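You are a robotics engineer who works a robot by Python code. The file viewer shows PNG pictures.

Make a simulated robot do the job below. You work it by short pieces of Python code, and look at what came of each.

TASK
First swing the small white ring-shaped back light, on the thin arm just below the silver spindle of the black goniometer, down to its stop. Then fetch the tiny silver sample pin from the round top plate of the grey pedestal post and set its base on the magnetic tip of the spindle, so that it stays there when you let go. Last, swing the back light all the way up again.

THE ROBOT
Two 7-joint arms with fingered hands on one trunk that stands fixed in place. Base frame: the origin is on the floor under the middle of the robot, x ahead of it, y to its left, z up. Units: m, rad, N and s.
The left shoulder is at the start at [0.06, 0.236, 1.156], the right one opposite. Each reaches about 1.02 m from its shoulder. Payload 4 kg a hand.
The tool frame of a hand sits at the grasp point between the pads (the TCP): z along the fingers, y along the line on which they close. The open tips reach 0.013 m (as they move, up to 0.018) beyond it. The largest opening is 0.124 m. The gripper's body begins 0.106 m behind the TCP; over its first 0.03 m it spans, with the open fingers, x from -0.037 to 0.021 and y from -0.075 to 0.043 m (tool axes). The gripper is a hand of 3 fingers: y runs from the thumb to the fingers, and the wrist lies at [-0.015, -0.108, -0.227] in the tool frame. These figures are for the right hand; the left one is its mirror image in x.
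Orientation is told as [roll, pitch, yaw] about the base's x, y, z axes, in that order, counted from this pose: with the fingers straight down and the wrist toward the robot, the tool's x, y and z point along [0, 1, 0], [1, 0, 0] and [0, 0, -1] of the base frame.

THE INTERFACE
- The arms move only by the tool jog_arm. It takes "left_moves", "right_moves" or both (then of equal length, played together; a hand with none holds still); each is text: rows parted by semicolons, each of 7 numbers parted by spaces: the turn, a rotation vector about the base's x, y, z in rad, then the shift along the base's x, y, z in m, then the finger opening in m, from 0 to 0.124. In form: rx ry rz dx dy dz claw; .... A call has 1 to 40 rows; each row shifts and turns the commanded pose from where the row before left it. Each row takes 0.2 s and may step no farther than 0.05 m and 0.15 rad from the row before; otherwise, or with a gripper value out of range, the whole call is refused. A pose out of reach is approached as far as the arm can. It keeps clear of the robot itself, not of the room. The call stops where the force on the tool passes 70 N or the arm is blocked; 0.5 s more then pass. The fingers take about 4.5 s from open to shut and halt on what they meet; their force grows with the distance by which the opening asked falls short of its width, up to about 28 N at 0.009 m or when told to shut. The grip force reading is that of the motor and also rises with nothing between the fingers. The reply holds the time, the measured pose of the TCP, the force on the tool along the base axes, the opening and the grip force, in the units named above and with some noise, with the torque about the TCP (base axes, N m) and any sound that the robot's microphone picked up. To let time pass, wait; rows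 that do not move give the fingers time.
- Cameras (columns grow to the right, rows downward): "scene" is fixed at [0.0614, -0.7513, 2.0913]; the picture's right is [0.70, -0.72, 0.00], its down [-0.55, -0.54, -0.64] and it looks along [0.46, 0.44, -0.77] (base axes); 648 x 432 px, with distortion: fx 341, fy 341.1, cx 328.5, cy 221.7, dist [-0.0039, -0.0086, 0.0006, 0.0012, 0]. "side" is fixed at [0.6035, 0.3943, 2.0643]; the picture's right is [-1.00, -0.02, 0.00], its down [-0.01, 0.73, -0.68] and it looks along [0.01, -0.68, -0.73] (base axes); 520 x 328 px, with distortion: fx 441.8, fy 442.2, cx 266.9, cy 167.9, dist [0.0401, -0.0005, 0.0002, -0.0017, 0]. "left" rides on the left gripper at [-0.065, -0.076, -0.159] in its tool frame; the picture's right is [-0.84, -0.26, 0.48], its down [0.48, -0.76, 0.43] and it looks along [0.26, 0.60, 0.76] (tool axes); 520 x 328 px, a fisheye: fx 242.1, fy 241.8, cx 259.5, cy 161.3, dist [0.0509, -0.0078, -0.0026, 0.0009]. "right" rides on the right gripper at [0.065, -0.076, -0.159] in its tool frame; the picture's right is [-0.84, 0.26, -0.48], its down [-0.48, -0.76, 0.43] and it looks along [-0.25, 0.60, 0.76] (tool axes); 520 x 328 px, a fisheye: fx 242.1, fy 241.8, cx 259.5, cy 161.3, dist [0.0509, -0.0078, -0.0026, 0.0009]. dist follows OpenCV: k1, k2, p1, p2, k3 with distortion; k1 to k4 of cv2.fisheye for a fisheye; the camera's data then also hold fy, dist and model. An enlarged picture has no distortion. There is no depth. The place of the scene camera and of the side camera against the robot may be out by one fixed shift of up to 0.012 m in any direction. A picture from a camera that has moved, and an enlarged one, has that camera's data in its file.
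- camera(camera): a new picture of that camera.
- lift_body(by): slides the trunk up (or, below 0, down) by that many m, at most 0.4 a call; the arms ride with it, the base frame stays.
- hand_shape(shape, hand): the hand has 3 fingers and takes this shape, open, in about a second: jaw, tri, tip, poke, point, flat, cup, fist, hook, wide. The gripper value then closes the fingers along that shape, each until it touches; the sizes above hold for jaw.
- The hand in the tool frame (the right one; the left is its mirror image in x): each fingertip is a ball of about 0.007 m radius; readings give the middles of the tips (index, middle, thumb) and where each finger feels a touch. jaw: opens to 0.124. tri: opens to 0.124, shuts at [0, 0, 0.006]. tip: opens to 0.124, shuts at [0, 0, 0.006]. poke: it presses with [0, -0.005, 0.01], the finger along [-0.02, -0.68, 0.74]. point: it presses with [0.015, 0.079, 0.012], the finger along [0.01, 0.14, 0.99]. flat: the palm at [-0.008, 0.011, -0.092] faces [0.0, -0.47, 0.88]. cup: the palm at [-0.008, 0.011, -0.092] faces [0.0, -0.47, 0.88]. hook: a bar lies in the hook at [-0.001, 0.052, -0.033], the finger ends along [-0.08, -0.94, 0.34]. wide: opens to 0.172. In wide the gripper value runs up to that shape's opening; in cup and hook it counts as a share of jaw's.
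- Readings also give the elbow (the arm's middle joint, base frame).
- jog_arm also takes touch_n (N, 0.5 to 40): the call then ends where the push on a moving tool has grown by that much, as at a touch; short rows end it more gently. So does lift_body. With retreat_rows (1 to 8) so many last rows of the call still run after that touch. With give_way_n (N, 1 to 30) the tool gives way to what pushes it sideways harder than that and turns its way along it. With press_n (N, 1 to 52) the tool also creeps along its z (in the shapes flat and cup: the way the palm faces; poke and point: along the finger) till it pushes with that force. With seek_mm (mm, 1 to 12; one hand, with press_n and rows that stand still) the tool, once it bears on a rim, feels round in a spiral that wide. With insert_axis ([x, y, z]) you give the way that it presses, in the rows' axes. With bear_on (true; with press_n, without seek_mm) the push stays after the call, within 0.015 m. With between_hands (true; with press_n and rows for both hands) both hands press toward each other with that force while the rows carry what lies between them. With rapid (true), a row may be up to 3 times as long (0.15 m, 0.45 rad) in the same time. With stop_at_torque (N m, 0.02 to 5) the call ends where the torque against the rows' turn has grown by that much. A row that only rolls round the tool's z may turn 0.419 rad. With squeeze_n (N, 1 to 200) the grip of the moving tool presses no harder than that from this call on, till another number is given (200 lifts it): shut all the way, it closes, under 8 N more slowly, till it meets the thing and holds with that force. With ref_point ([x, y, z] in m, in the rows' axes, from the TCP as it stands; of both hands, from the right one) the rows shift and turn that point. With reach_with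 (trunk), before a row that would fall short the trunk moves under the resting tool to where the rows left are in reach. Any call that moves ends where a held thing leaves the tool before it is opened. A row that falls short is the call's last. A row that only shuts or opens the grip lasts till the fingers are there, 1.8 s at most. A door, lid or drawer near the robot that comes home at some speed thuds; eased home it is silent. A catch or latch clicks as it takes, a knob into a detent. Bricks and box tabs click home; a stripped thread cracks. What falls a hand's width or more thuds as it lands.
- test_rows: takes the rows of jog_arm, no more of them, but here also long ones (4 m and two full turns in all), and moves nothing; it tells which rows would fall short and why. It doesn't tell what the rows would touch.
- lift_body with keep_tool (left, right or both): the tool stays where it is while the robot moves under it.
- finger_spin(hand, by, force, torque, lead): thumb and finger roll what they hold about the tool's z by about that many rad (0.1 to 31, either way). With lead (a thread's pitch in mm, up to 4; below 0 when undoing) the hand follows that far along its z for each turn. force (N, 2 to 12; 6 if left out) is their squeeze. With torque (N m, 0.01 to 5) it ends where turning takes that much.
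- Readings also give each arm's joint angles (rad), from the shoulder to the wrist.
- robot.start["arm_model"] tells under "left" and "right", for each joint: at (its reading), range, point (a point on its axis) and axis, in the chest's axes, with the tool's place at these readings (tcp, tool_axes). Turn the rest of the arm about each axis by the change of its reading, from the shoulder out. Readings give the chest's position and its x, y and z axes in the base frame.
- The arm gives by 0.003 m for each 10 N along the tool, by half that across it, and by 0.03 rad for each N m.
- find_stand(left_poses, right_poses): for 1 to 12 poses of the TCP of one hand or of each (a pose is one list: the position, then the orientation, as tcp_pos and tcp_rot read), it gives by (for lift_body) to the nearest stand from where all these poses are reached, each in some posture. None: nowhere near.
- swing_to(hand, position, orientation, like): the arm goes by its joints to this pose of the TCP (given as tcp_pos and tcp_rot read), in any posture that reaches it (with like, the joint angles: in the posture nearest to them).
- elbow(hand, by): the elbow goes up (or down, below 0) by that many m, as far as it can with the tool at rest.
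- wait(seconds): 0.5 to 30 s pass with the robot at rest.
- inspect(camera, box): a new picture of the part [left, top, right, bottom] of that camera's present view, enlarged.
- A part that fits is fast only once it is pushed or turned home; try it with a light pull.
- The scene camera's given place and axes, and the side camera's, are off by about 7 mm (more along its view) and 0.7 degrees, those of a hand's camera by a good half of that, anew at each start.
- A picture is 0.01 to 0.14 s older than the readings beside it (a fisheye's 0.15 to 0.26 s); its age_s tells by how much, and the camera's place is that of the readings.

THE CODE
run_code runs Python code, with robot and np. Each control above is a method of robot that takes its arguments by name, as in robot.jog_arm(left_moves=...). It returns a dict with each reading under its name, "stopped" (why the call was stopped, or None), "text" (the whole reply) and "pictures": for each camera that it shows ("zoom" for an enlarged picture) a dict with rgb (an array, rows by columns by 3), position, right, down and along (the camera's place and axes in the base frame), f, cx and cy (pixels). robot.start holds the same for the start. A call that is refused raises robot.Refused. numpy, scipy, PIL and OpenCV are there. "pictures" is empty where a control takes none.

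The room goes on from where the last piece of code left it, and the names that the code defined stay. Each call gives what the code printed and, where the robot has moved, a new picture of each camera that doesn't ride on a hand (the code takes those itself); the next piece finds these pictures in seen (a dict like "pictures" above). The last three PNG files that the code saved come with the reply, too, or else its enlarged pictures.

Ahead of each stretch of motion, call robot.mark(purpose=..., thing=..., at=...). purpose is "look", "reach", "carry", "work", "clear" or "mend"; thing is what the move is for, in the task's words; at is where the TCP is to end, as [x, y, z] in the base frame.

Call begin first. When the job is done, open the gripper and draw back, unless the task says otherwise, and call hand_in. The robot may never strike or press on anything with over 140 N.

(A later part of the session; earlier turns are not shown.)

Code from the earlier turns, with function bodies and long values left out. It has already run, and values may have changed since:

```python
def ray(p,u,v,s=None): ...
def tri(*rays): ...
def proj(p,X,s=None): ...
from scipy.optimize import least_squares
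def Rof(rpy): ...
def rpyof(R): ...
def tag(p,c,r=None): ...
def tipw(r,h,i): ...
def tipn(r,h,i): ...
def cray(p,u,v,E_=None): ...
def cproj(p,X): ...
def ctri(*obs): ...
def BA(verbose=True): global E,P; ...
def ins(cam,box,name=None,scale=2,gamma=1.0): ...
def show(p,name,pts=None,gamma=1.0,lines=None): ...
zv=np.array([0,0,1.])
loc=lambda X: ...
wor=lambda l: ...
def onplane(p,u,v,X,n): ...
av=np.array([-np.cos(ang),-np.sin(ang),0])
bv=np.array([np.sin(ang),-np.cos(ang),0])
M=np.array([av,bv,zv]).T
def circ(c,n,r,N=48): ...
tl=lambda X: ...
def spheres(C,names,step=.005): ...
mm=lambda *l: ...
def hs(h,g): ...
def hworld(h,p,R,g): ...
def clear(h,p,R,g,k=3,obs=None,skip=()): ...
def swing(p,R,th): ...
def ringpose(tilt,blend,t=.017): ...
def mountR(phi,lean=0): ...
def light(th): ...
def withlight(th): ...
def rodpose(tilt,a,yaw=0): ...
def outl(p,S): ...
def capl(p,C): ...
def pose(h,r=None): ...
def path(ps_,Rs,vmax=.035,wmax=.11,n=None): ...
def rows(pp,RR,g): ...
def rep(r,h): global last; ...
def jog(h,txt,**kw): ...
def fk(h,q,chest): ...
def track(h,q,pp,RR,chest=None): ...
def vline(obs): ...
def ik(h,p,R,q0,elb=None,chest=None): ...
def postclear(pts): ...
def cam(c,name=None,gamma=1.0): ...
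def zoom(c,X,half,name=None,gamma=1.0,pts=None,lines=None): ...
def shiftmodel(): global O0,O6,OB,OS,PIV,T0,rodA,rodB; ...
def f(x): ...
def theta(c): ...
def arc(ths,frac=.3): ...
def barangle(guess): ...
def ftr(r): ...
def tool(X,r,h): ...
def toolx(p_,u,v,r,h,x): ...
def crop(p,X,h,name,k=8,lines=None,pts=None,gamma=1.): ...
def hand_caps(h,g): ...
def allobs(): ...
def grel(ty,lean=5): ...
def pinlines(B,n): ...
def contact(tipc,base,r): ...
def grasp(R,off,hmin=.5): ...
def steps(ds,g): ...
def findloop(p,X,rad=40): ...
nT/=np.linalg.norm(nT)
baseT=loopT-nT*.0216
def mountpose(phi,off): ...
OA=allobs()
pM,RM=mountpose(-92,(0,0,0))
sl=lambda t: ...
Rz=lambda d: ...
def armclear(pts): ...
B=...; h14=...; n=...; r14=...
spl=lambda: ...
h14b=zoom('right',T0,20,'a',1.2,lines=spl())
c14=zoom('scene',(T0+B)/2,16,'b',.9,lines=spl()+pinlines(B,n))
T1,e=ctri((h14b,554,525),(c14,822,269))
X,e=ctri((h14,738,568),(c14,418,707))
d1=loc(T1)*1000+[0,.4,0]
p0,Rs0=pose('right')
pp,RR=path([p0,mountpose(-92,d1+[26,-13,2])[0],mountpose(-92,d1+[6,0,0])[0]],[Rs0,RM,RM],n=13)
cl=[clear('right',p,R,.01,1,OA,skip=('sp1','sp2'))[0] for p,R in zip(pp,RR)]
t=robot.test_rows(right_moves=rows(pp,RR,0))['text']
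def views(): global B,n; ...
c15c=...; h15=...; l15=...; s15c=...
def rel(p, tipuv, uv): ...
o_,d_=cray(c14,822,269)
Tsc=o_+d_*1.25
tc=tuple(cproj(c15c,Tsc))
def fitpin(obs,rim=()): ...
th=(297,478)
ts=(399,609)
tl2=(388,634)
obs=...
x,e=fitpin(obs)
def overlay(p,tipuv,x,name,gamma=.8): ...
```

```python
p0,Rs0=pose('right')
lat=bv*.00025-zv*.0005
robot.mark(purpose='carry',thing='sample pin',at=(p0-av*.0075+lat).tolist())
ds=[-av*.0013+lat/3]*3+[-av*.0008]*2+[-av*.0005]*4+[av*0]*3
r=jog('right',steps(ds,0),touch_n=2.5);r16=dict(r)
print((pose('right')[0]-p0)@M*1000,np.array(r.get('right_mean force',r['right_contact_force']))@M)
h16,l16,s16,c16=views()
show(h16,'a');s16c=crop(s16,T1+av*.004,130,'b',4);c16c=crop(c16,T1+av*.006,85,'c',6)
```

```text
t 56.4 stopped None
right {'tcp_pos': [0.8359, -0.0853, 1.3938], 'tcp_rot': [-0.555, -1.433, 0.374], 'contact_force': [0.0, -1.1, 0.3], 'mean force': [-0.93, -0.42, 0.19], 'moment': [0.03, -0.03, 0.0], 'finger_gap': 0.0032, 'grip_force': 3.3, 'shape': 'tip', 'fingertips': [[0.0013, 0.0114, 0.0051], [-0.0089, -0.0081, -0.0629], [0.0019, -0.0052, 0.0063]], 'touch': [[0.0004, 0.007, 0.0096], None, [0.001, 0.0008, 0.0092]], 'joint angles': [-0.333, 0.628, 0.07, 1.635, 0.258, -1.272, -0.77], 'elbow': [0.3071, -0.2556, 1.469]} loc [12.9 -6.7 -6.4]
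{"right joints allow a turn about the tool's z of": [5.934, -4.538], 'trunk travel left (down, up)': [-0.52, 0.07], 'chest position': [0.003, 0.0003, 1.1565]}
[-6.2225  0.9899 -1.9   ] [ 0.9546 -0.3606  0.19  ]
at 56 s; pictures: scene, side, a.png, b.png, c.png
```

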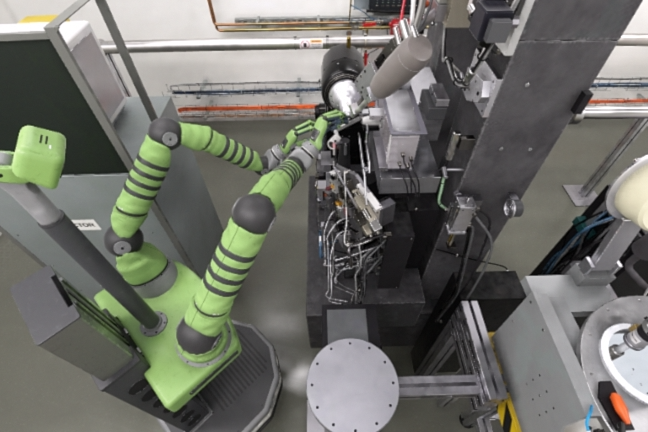

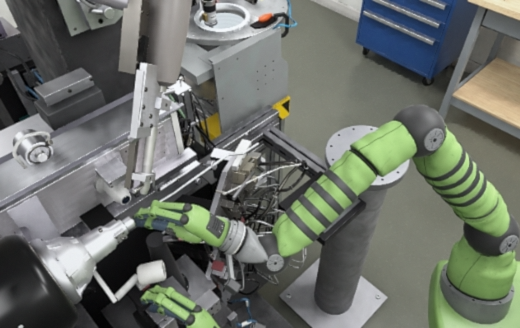

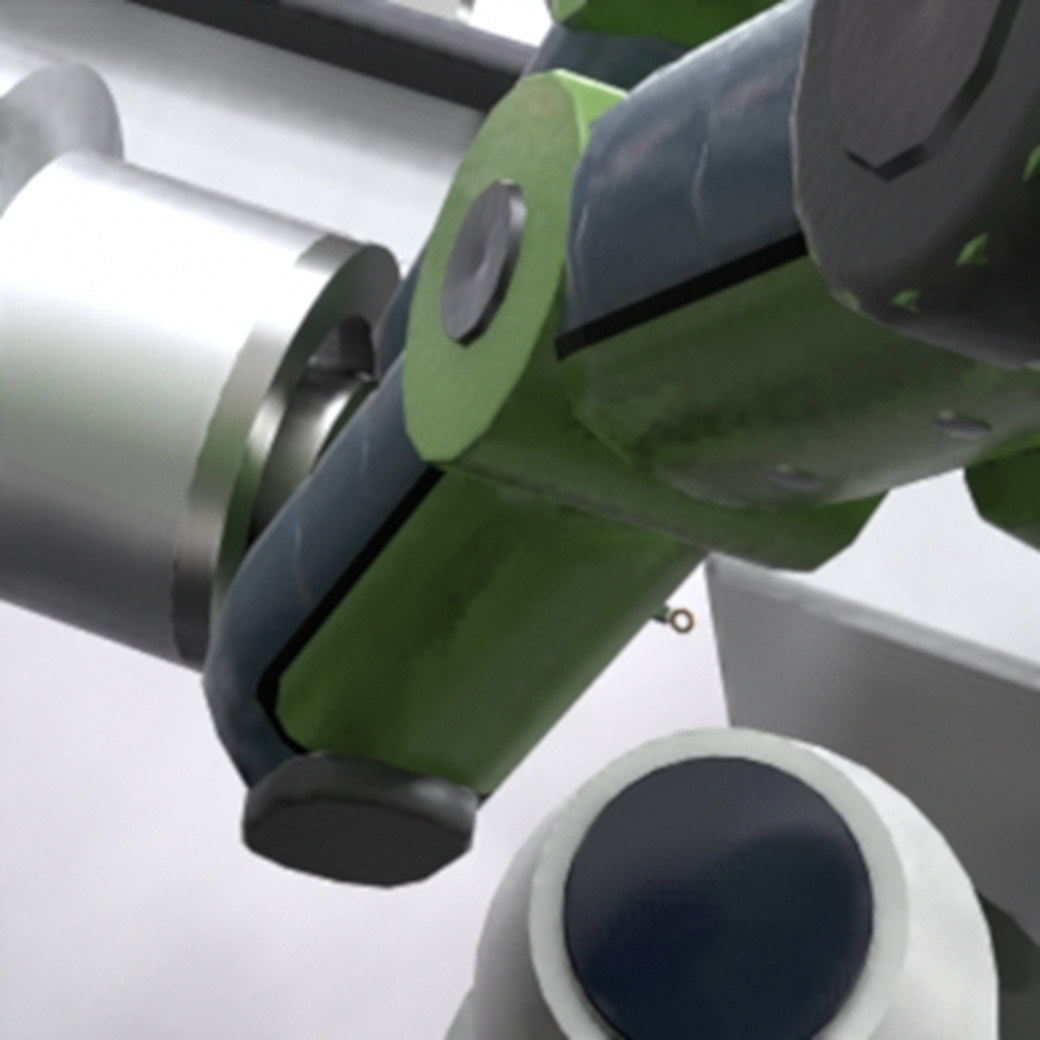

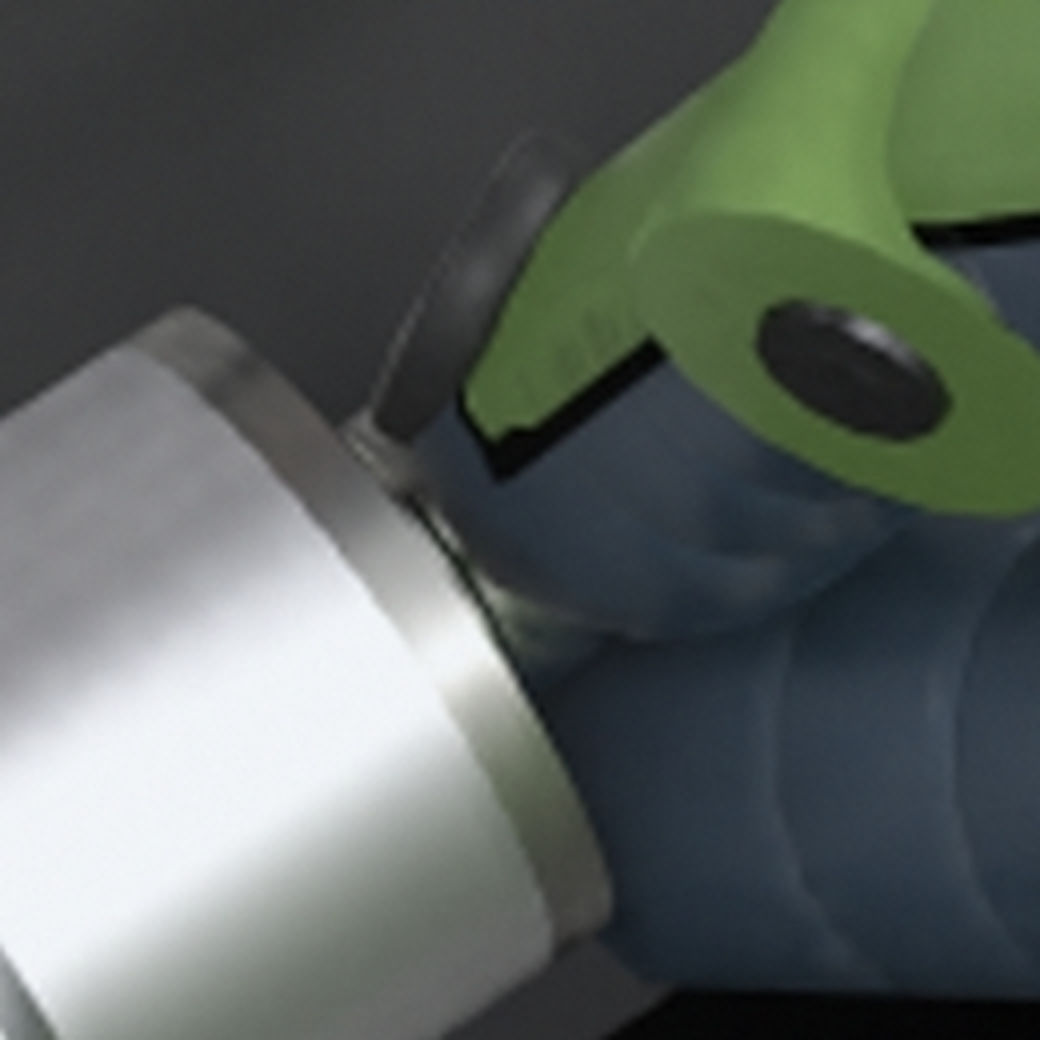

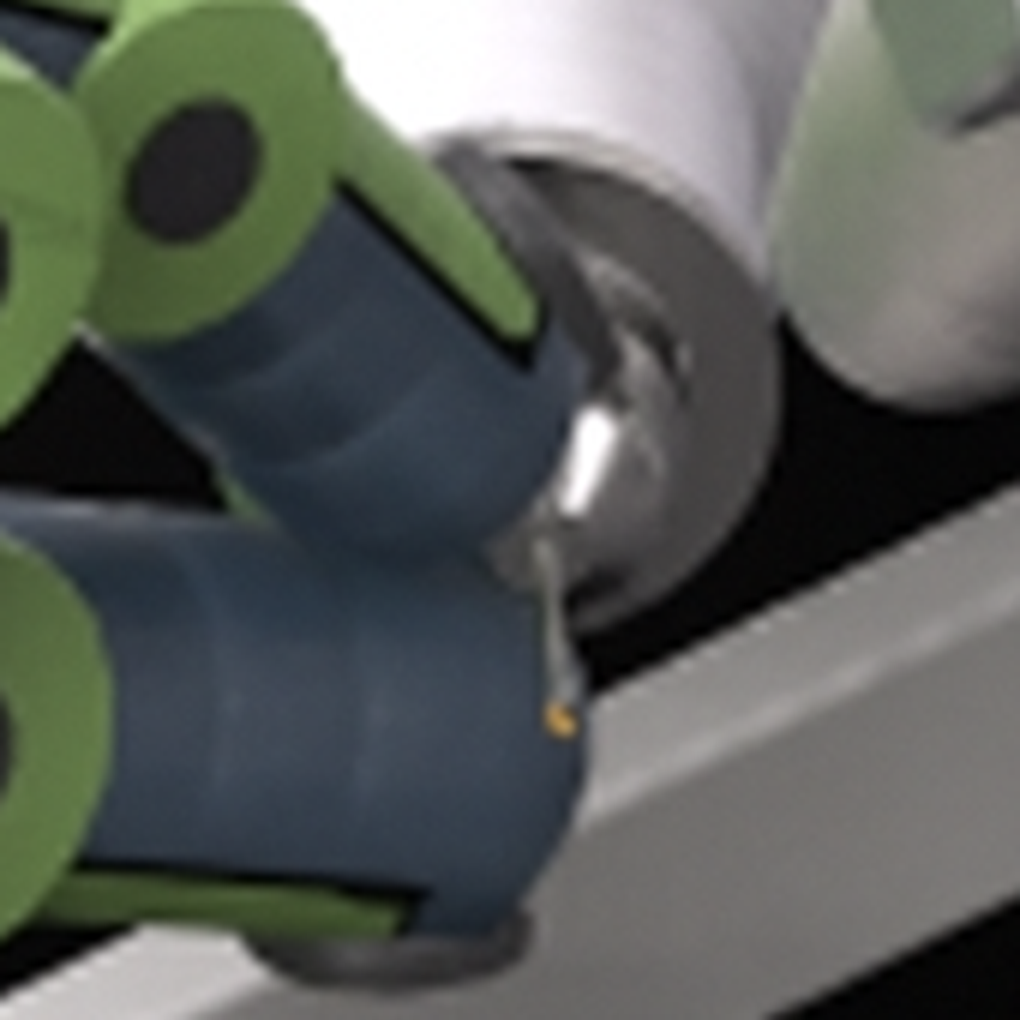

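```python
show(l16,'a',gamma=.8)
lo=findloop(l16,T1+av*.02,30);print(lo[1:],l16['cx'],l15['cx'],cproj(l16,T1),cproj(l15,T1))
th16=(303,463)
o_,d_=cray(l15,*tl2)
tl16=tuple(cproj(l16,o_+d_*.29));print(tl16)
obs=[(rel(h16,th16,(681,621)),21.6),(rel(c16c,tc,(561,719)),21.6),(rel(c16c,tc,(543,545)),10.6),(rel(l16,tl16,lo[1:]),21.6)]
x,e=fitpin(obs);print(x,e)
overlay(h16,th16,x,'b');overlay(c16c,tc,x,'c');print(r['text'][-400:])
```

```text
(625.4174788823913, 466.58447043534755) -343.7 -343.7 [414.7993 612.5281] [416.4064 611.539 ]
(386.64336046226583, 635.1700109458992)
[-1.8839  1.2655 -0.2938  0.0134 -0.0262] 0.1883338467807416
63]]
right_touch: [[0.0004, 0.007, 0.0096], -, [0.001, 0.0008, 0.0092]]
right_joint angles: [-0.333, 0.628, 0.07, 1.635, 0.258, -1.272, -0.77]
right_elbow: [0.3071, -0.2556, 1.469]
right joints allow a turn about the tool's z of: [5.934, -4.538]
trunk travel left (down, up): [-0.52, 0.07]
chest position: [0.003, 0.0003, 1.1565]
chest axes: [[1.0, 0.0, -0.0025], [0.0, 1.0, 0.0], [0.0025, 0.0, 1.0]]
at 56 s; pictures: a.png, b.png, c.png
```

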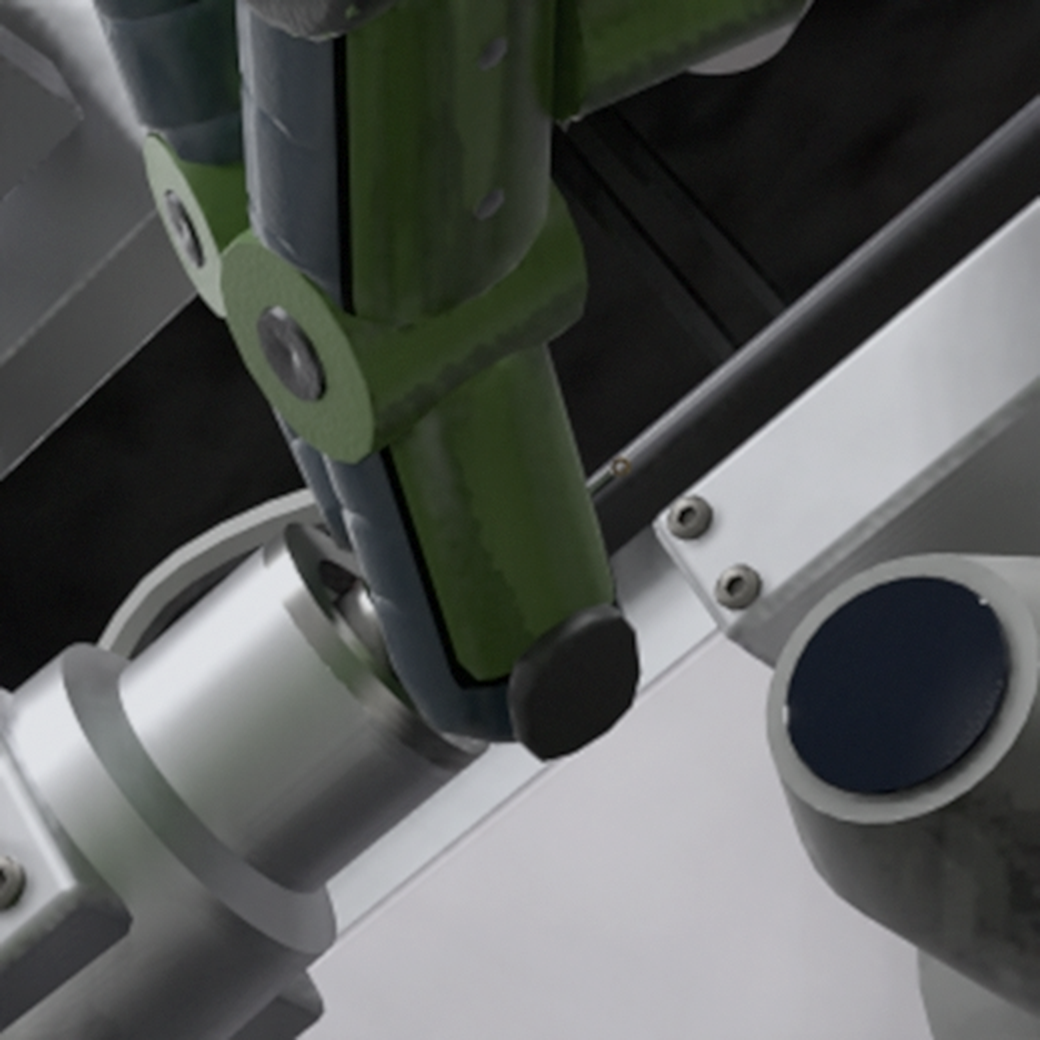

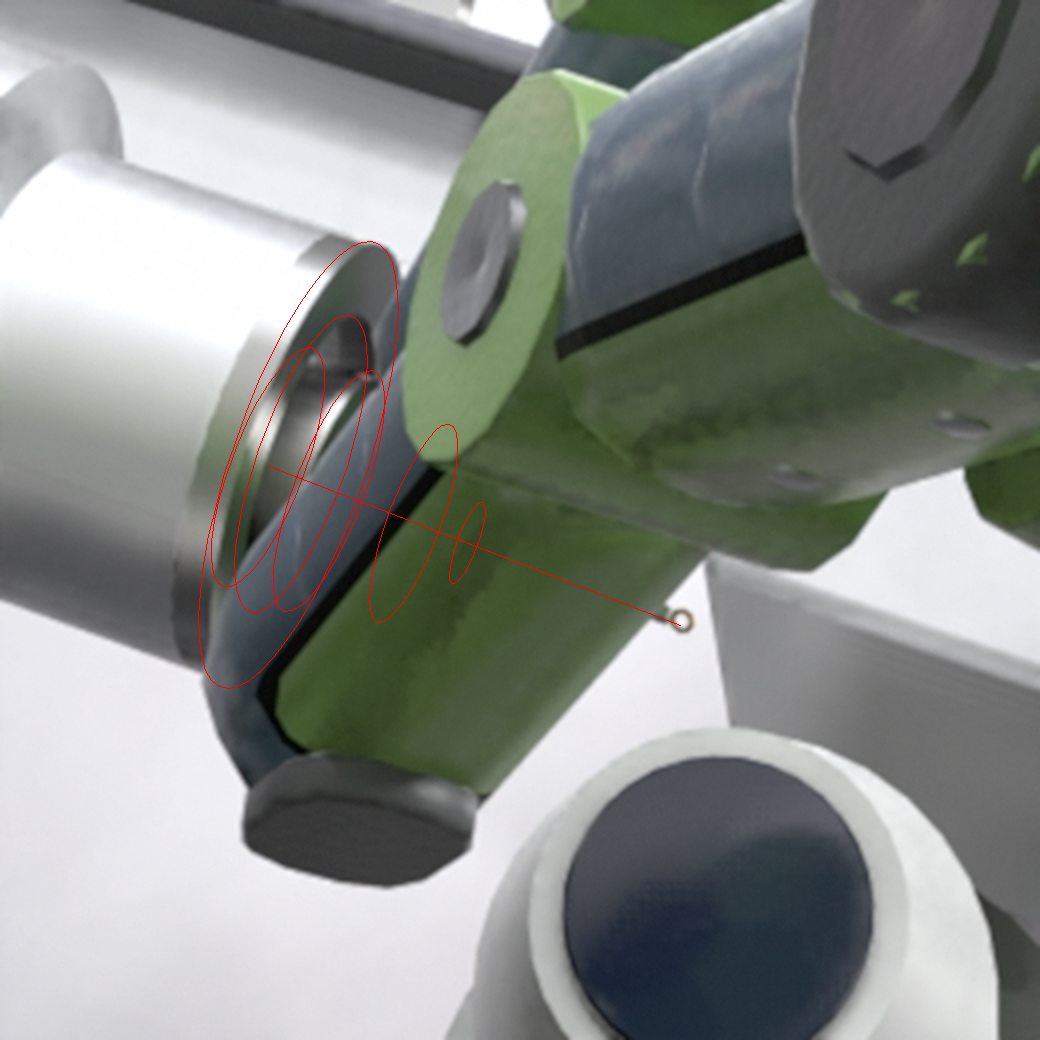

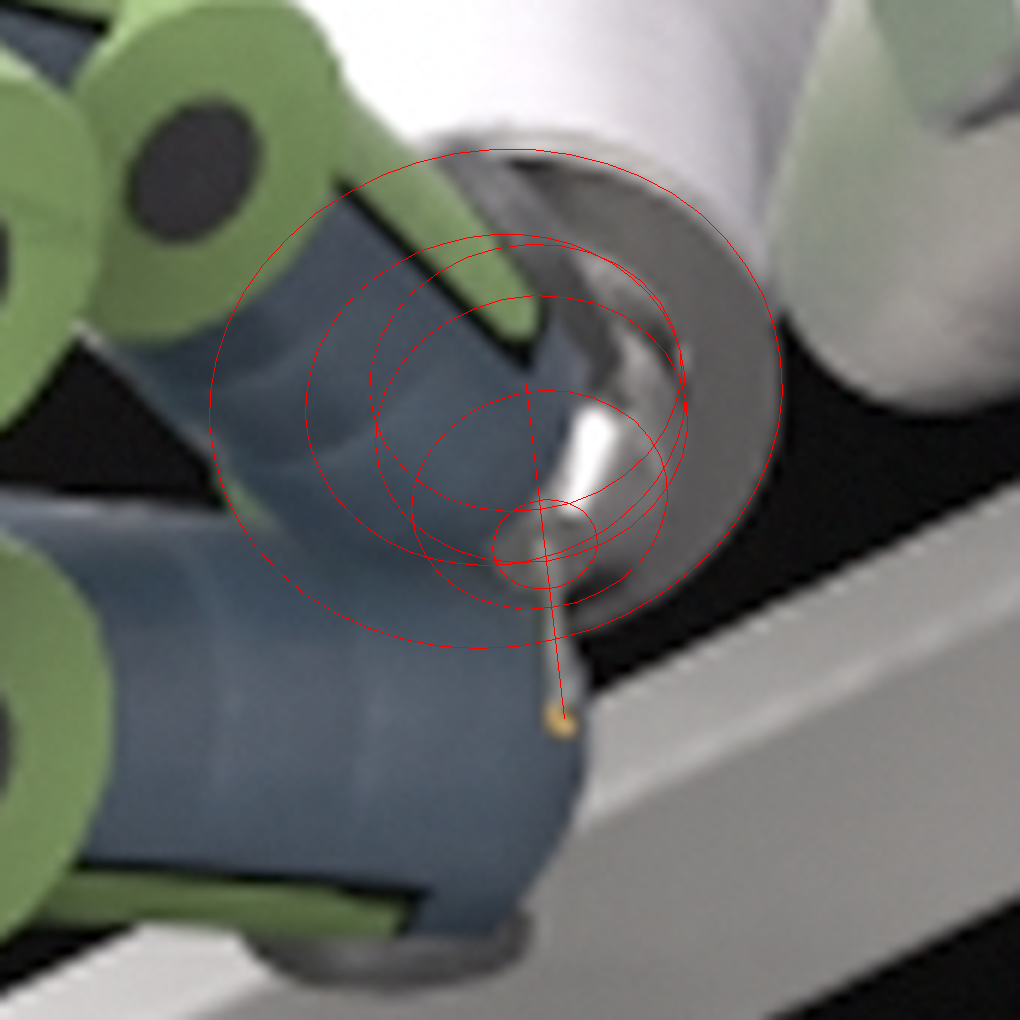

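```python
p0,Rs0=pose('right')
robot.mark(purpose='clear',thing='sample pin',at=(p0-Rs0[:,2]*.15).tolist())
r=jog('right',steps([zv*.0005]*3+[zv*0]*4,0),squeeze_n=1.2);r17=dict(r)
print((pose('right')[0]-p0)@M*1000,np.array(r.get('right_mean force',r['right_contact_force']))@M)
def check():
    global hV,lV,sV,cV,cVc
    hV,lV,sV,cV=views();cVc=crop(cV,T1+av*.006,85,'c',6);show(hV,'a');show(lV,'b',gamma=.8)
    o_,d_=cray(l15,*tl2);t_=tuple(cproj(lV,o_+d_*.29))
    a_=findloop(lV,T1+av*.02,30);b_=findloop(cVc,T1+av*.02,25)
    X,e=tri(rel(lV,t_,a_[1:]),rel(cVc,tc,b_[1:]));print('loop rel tip',(X-T1)@M*1000,e)
check()
```

```text
t 58.1 stopped None
right {'tcp_pos': [0.835, -0.084, 1.3956], 'tcp_rot': [-0.553, -1.433, 0.373], 'contact_force': [-1.2, -0.3, 0.4], 'mean force': [-0.61, -0.4, -0.27], 'moment': [-0.02, -0.03, 0.0], 'finger_gap': 0.003, 'grip_force': 1.2, 'shape': 'tip', 'fingertips': [[0.0013, 0.0114, 0.0051], [-0.0095, -0.0082, -0.0617], [0.0019, -0.0052, 0.0063]], 'touch': [[0.0003, 0.007, 0.0082], None, [0.0002, 0.0008, 0.0101]], 'joint angles': [-0.333, 0.627, 0.07, 1.634, 0.258, -1.271, -0.771], 'elbow': [0.3071, -0.2556, 1.469]} loc [12.6 -8.3 -4.6]
{"right joints allow a turn about the tool's z of": [5.934, -4.538], 'trunk travel left (down, up)': [-0.52, 0.07], 'chest position': [0.0031, 0.0003, 1.1565]}
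[-0.2828 -1.5556  1.8   ] [ 0.7142 -0.1485 -0.27  ]
loop rel tip [19.8456  1.7978  0.5202] [0.0002, 0.0002]
at 58 s; pictures: scene, side, c.png, a.png, b.png
```

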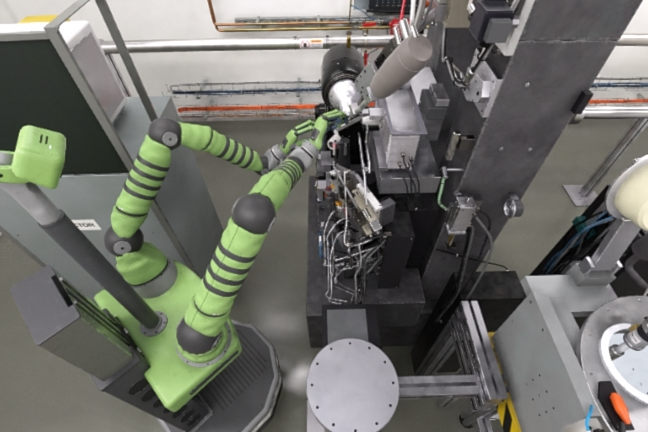

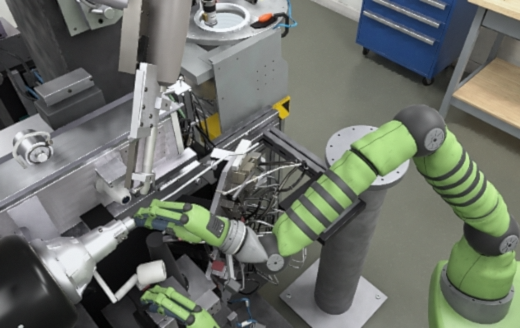

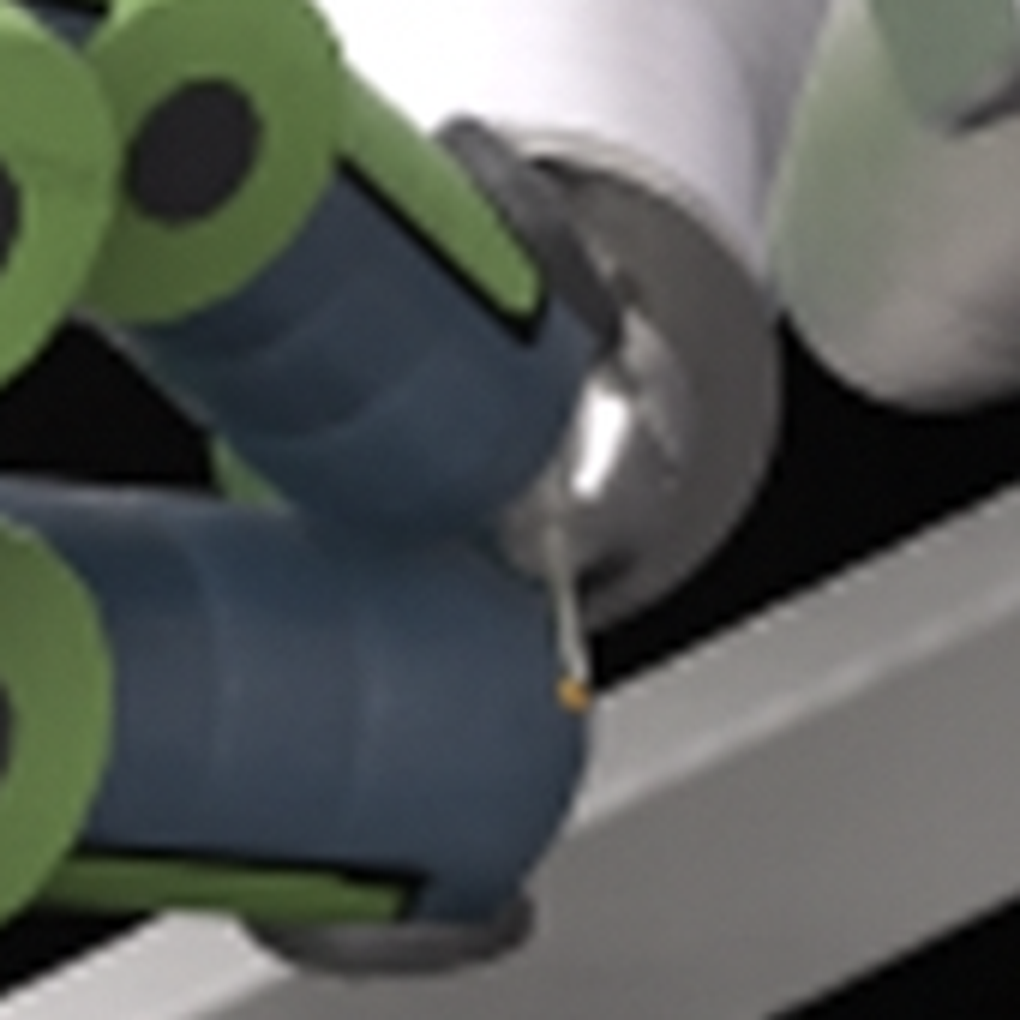

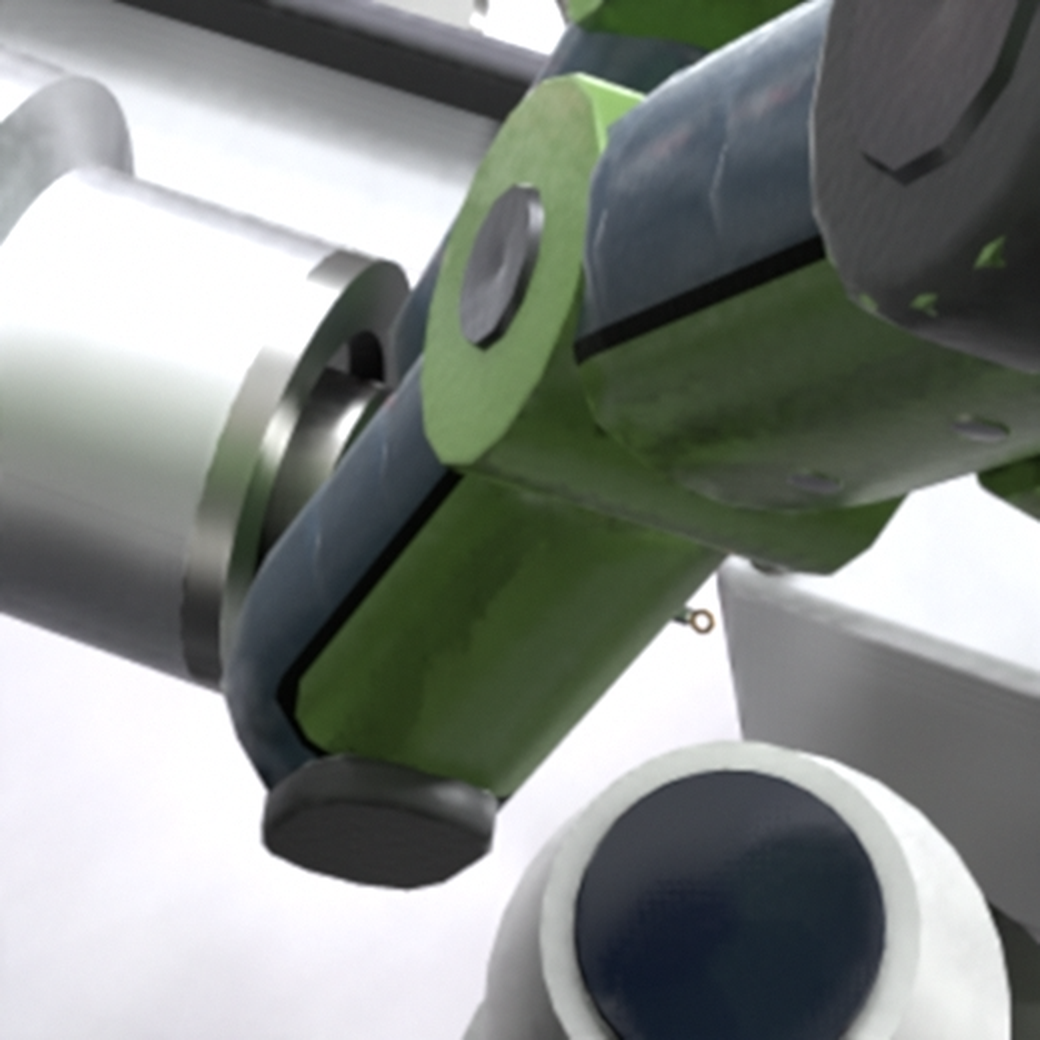

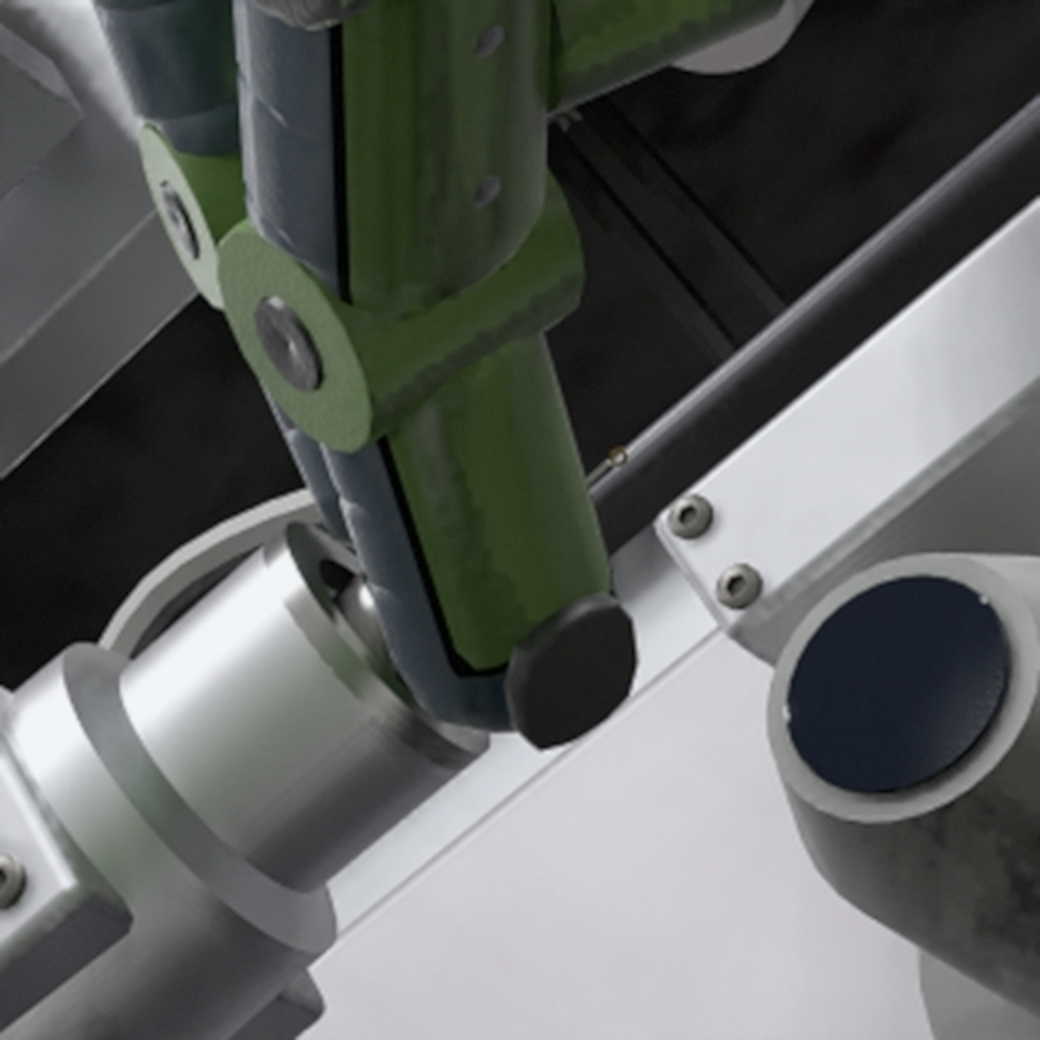

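```python
r=jog('right',steps([zv*0],.024));r18=dict(r)
check()
```

```text
t 59.7 stopped None
right {'tcp_pos': [0.8352, -0.084, 1.3956], 'tcp_rot': [-0.553, -1.433, 0.373], 'contact_force': [-0.6, 0.3, 0.3], 'mean force': [-0.32, 0.08, -0.09], 'moment': [0.03, -0.01, 0.01], 'finger_gap': 0.0202, 'grip_force': 0.1, 'shape': 'tip', 'fingertips': [[0.0001, 0.0193, 0.0051], [-0.0094, -0.0078, -0.0588], [0.0013, -0.0166, 0.0081]], 'joint angles': [-0.333, 0.628, 0.07, 1.634, 0.258, -1.271, -0.771], 'elbow': [0.3071, -0.2556, 1.469]} loc [12.4 -8.1 -4.6]
{"right joints allow a turn about the tool's z of": [5.934, -4.538], 'trunk travel left (down, up)': [-0.52, 0.07], 'chest position': [0.0032, 0.0003, 1.1565]}
code49:5: RuntimeWarning: invalid value encountered in scalar divide
  return (p,float(((w*xx).sum()/w.sum()+.5)*p['s']-.5),float(((w*yy).sum()/w.sum()+.5)*p['s']-.5))
loop rel tip [nan nan nan] [nan, nan]
at 60 s; pictures: scene, side, c.png, a.png, b.png
```

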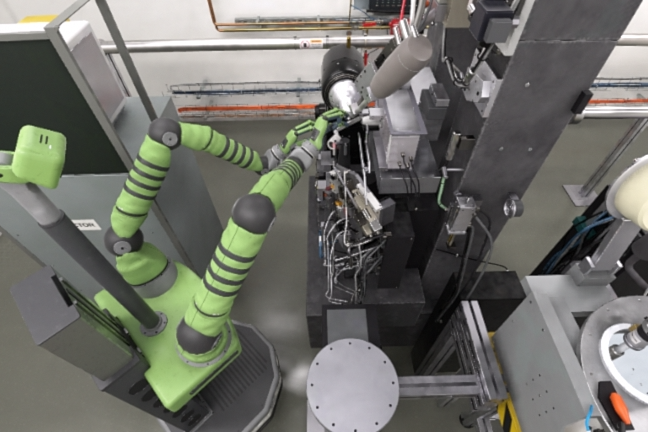

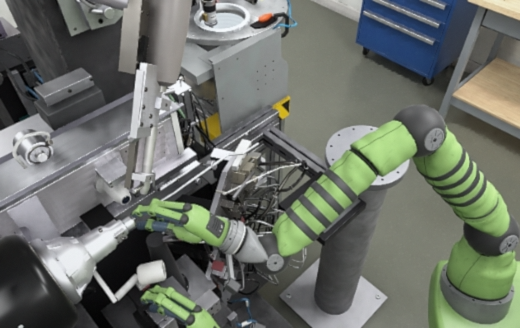

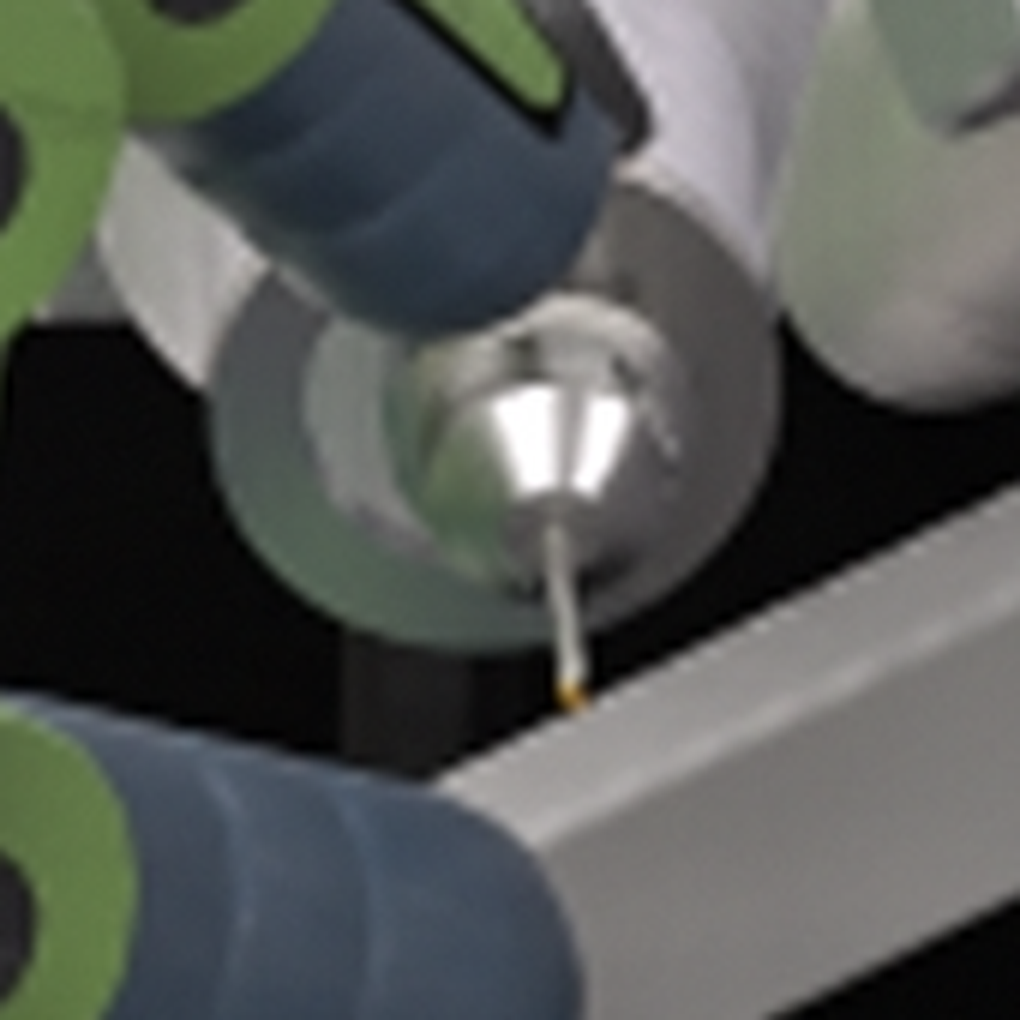

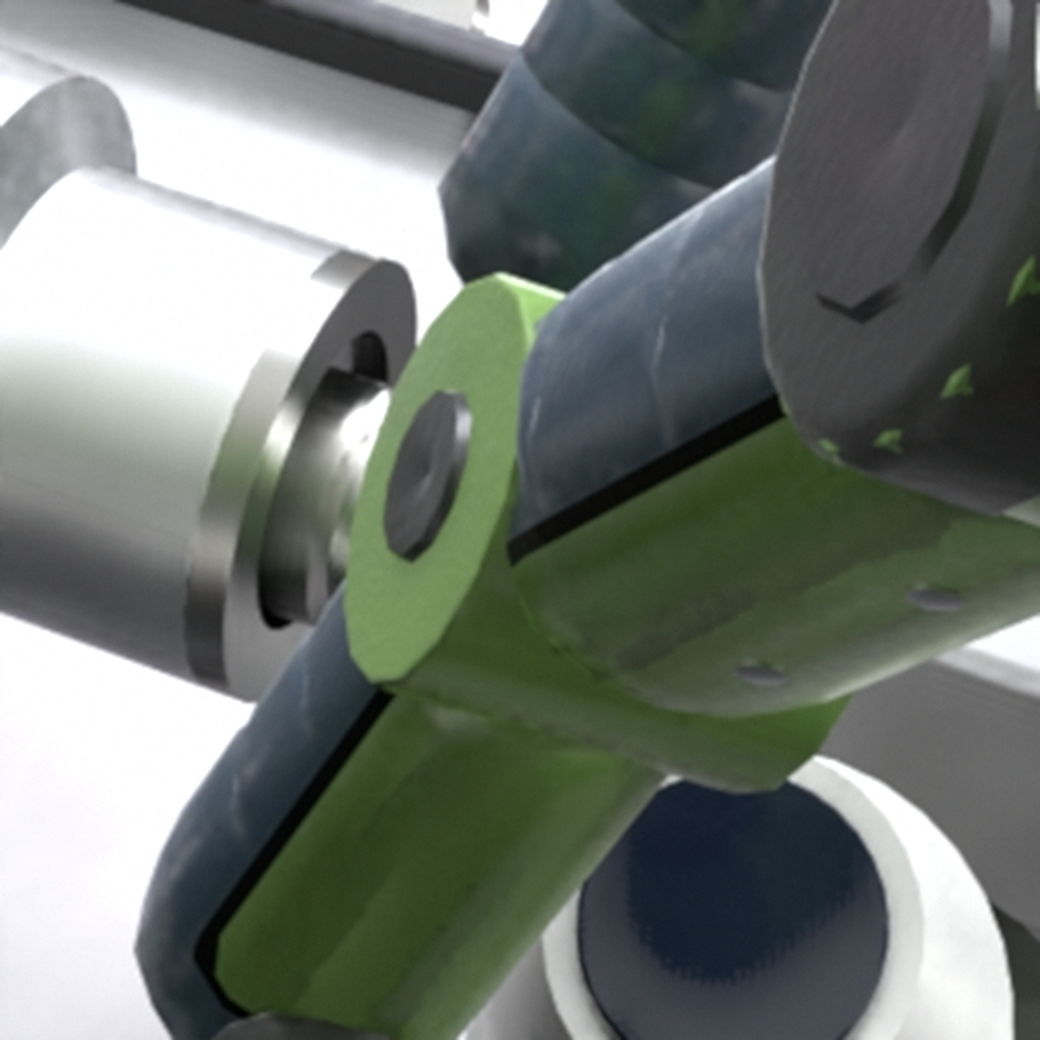

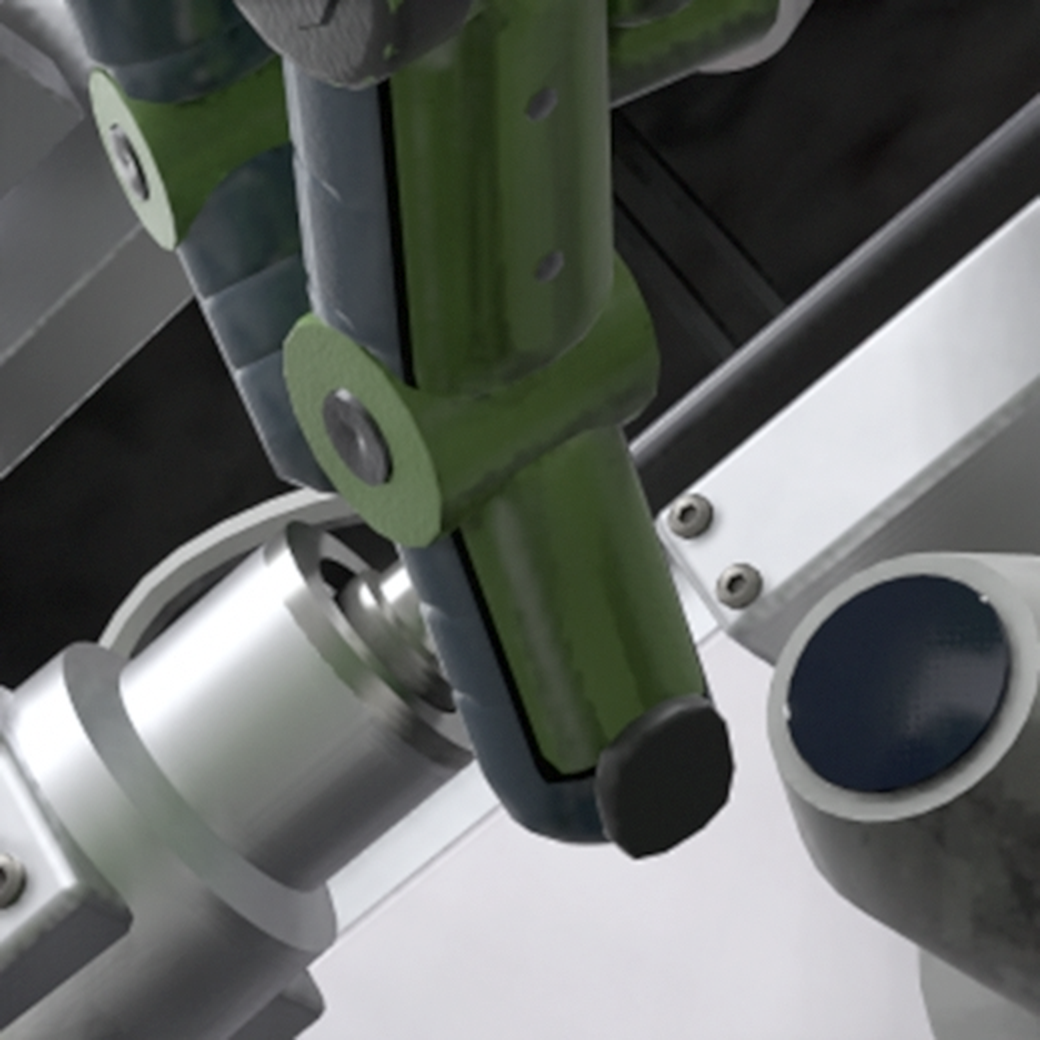

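```python
p0,Rs0=pose('right');pEnd=np.array([.64,-.13,1.45])
pp,RR=path([p0,p0-Rs0[:,2]*.02,p0-Rs0[:,2]*.06+zv*.002,pEnd],[Rs0]*4,n=17)
dist=np.linalg.norm(pp[1:]-p0,axis=1);gg=np.where(dist>.035,.124,.024)
ge=np.minimum(.124,.024+.0056*np.cumsum(dist>.035))
SP,NP=spheres([(T1+bv*.0016,T1+bv*.0016+av*.005,.005),(T1+bv*.0016,T1+bv*.0016+av*.02,.0007)],['cap','needle'],.002)
OA=allobs();cl=[clear('right',p,R,g,1,OA,skip=('sp1','sp2'))[0] for p,R,g in zip(pp[1:],RR[1:],ge)]
print(cl,clear('right',pp[-1],RR[-1],.124,1,OA));print([clear('right',p,R,.02,2,(SP,NP)) for p,R in zip(pp[:5],RR[:5])])
t=robot.test_rows(right_moves=rows(pp,RR,gg))['text'];print(t)
if min(cl)[0]>8 and t.startswith('every'):
    robot.mark(purpose='clear',thing='sample pin',at=pEnd.tolist())
    r=jog('right',rows(pp,RR,gg))
    check();print(barangle(.52))
```

```text
[(24, 'm1', 'noz'), (27, 'i2', 'noz'), (30, 'i3', 'noz'), (24, 't3', 'pink'), (21, 't3', 'pink'), (24, 't3', 'pink'), (31, 't3', 'pink'), (41, 't3', 'pink'), (50, 't3', 'pink'), (59, 't3', 'pink'), (70, 't3', 'pink'), (76, 't3', 'bar'), (69, 't3', 'bar'), (65, 't3', 'bar'), (64, 't3', 'bar'), (63, 't3', 'bar'), (62, 't3', 'bar')] [(56, 't3', 'bar')]
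[[(1, 'i3', 'cap'), (5, 'i3', 'needle')], [(3, 'i3', 'cap'), (7, 'i3', 'needle')], [(8, 'i3', 'cap'), (11, 'i3', 'needle')], [(19, 'i3', 'cap'), (20, 'i3', 'needle')], [(33, 't3', 'needle'), (34, 'i3', 'cap')]]
every row is in reach
right fingertips at the last pose, as now bent (base frame): [[0.648, -0.132, 1.469], [0.58, -0.13, 1.451], [0.647, -0.132, 1.433]]
t 63.5 stopped None
right {'tcp_pos': [0.6402, -0.1313, 1.45], 'tcp_rot': [-0.555, -1.434, 0.375], 'contact_force': [0.0, -0.1, -0.3], 'moment': [-0.01, -0.01, -0.04], 'finger_gap': 0.1176, 'grip_force': 0.2, 'shape': 'tip', 'fingertips': [[-0.0001, 0.0679, 0.0052], [-0.0089, -0.0082, -0.0584], [0.0008, -0.0696, 0.0013]], 'joint angles': [-0.407, 0.143, 0.115, 2.192, 0.377, -1.37, -0.824], 'elbow': [0.1473, -0.3295, 1.5342]} loc [ 183.8 -112.6   49.8]
{"right joints allow a turn about the tool's z of": [5.411, -1.571], 'trunk travel left (down, up)': [-0.52, 0.07], 'chest position': [0.0024, 0.0, 1.1565]}
loop rel tip [19.6594  1.7877  0.2415] [0.0001, 0.0001]
(0.5234, -118.28, 22)
at 65 s; pictures: scene, side, c.png, a.png, b.png
```

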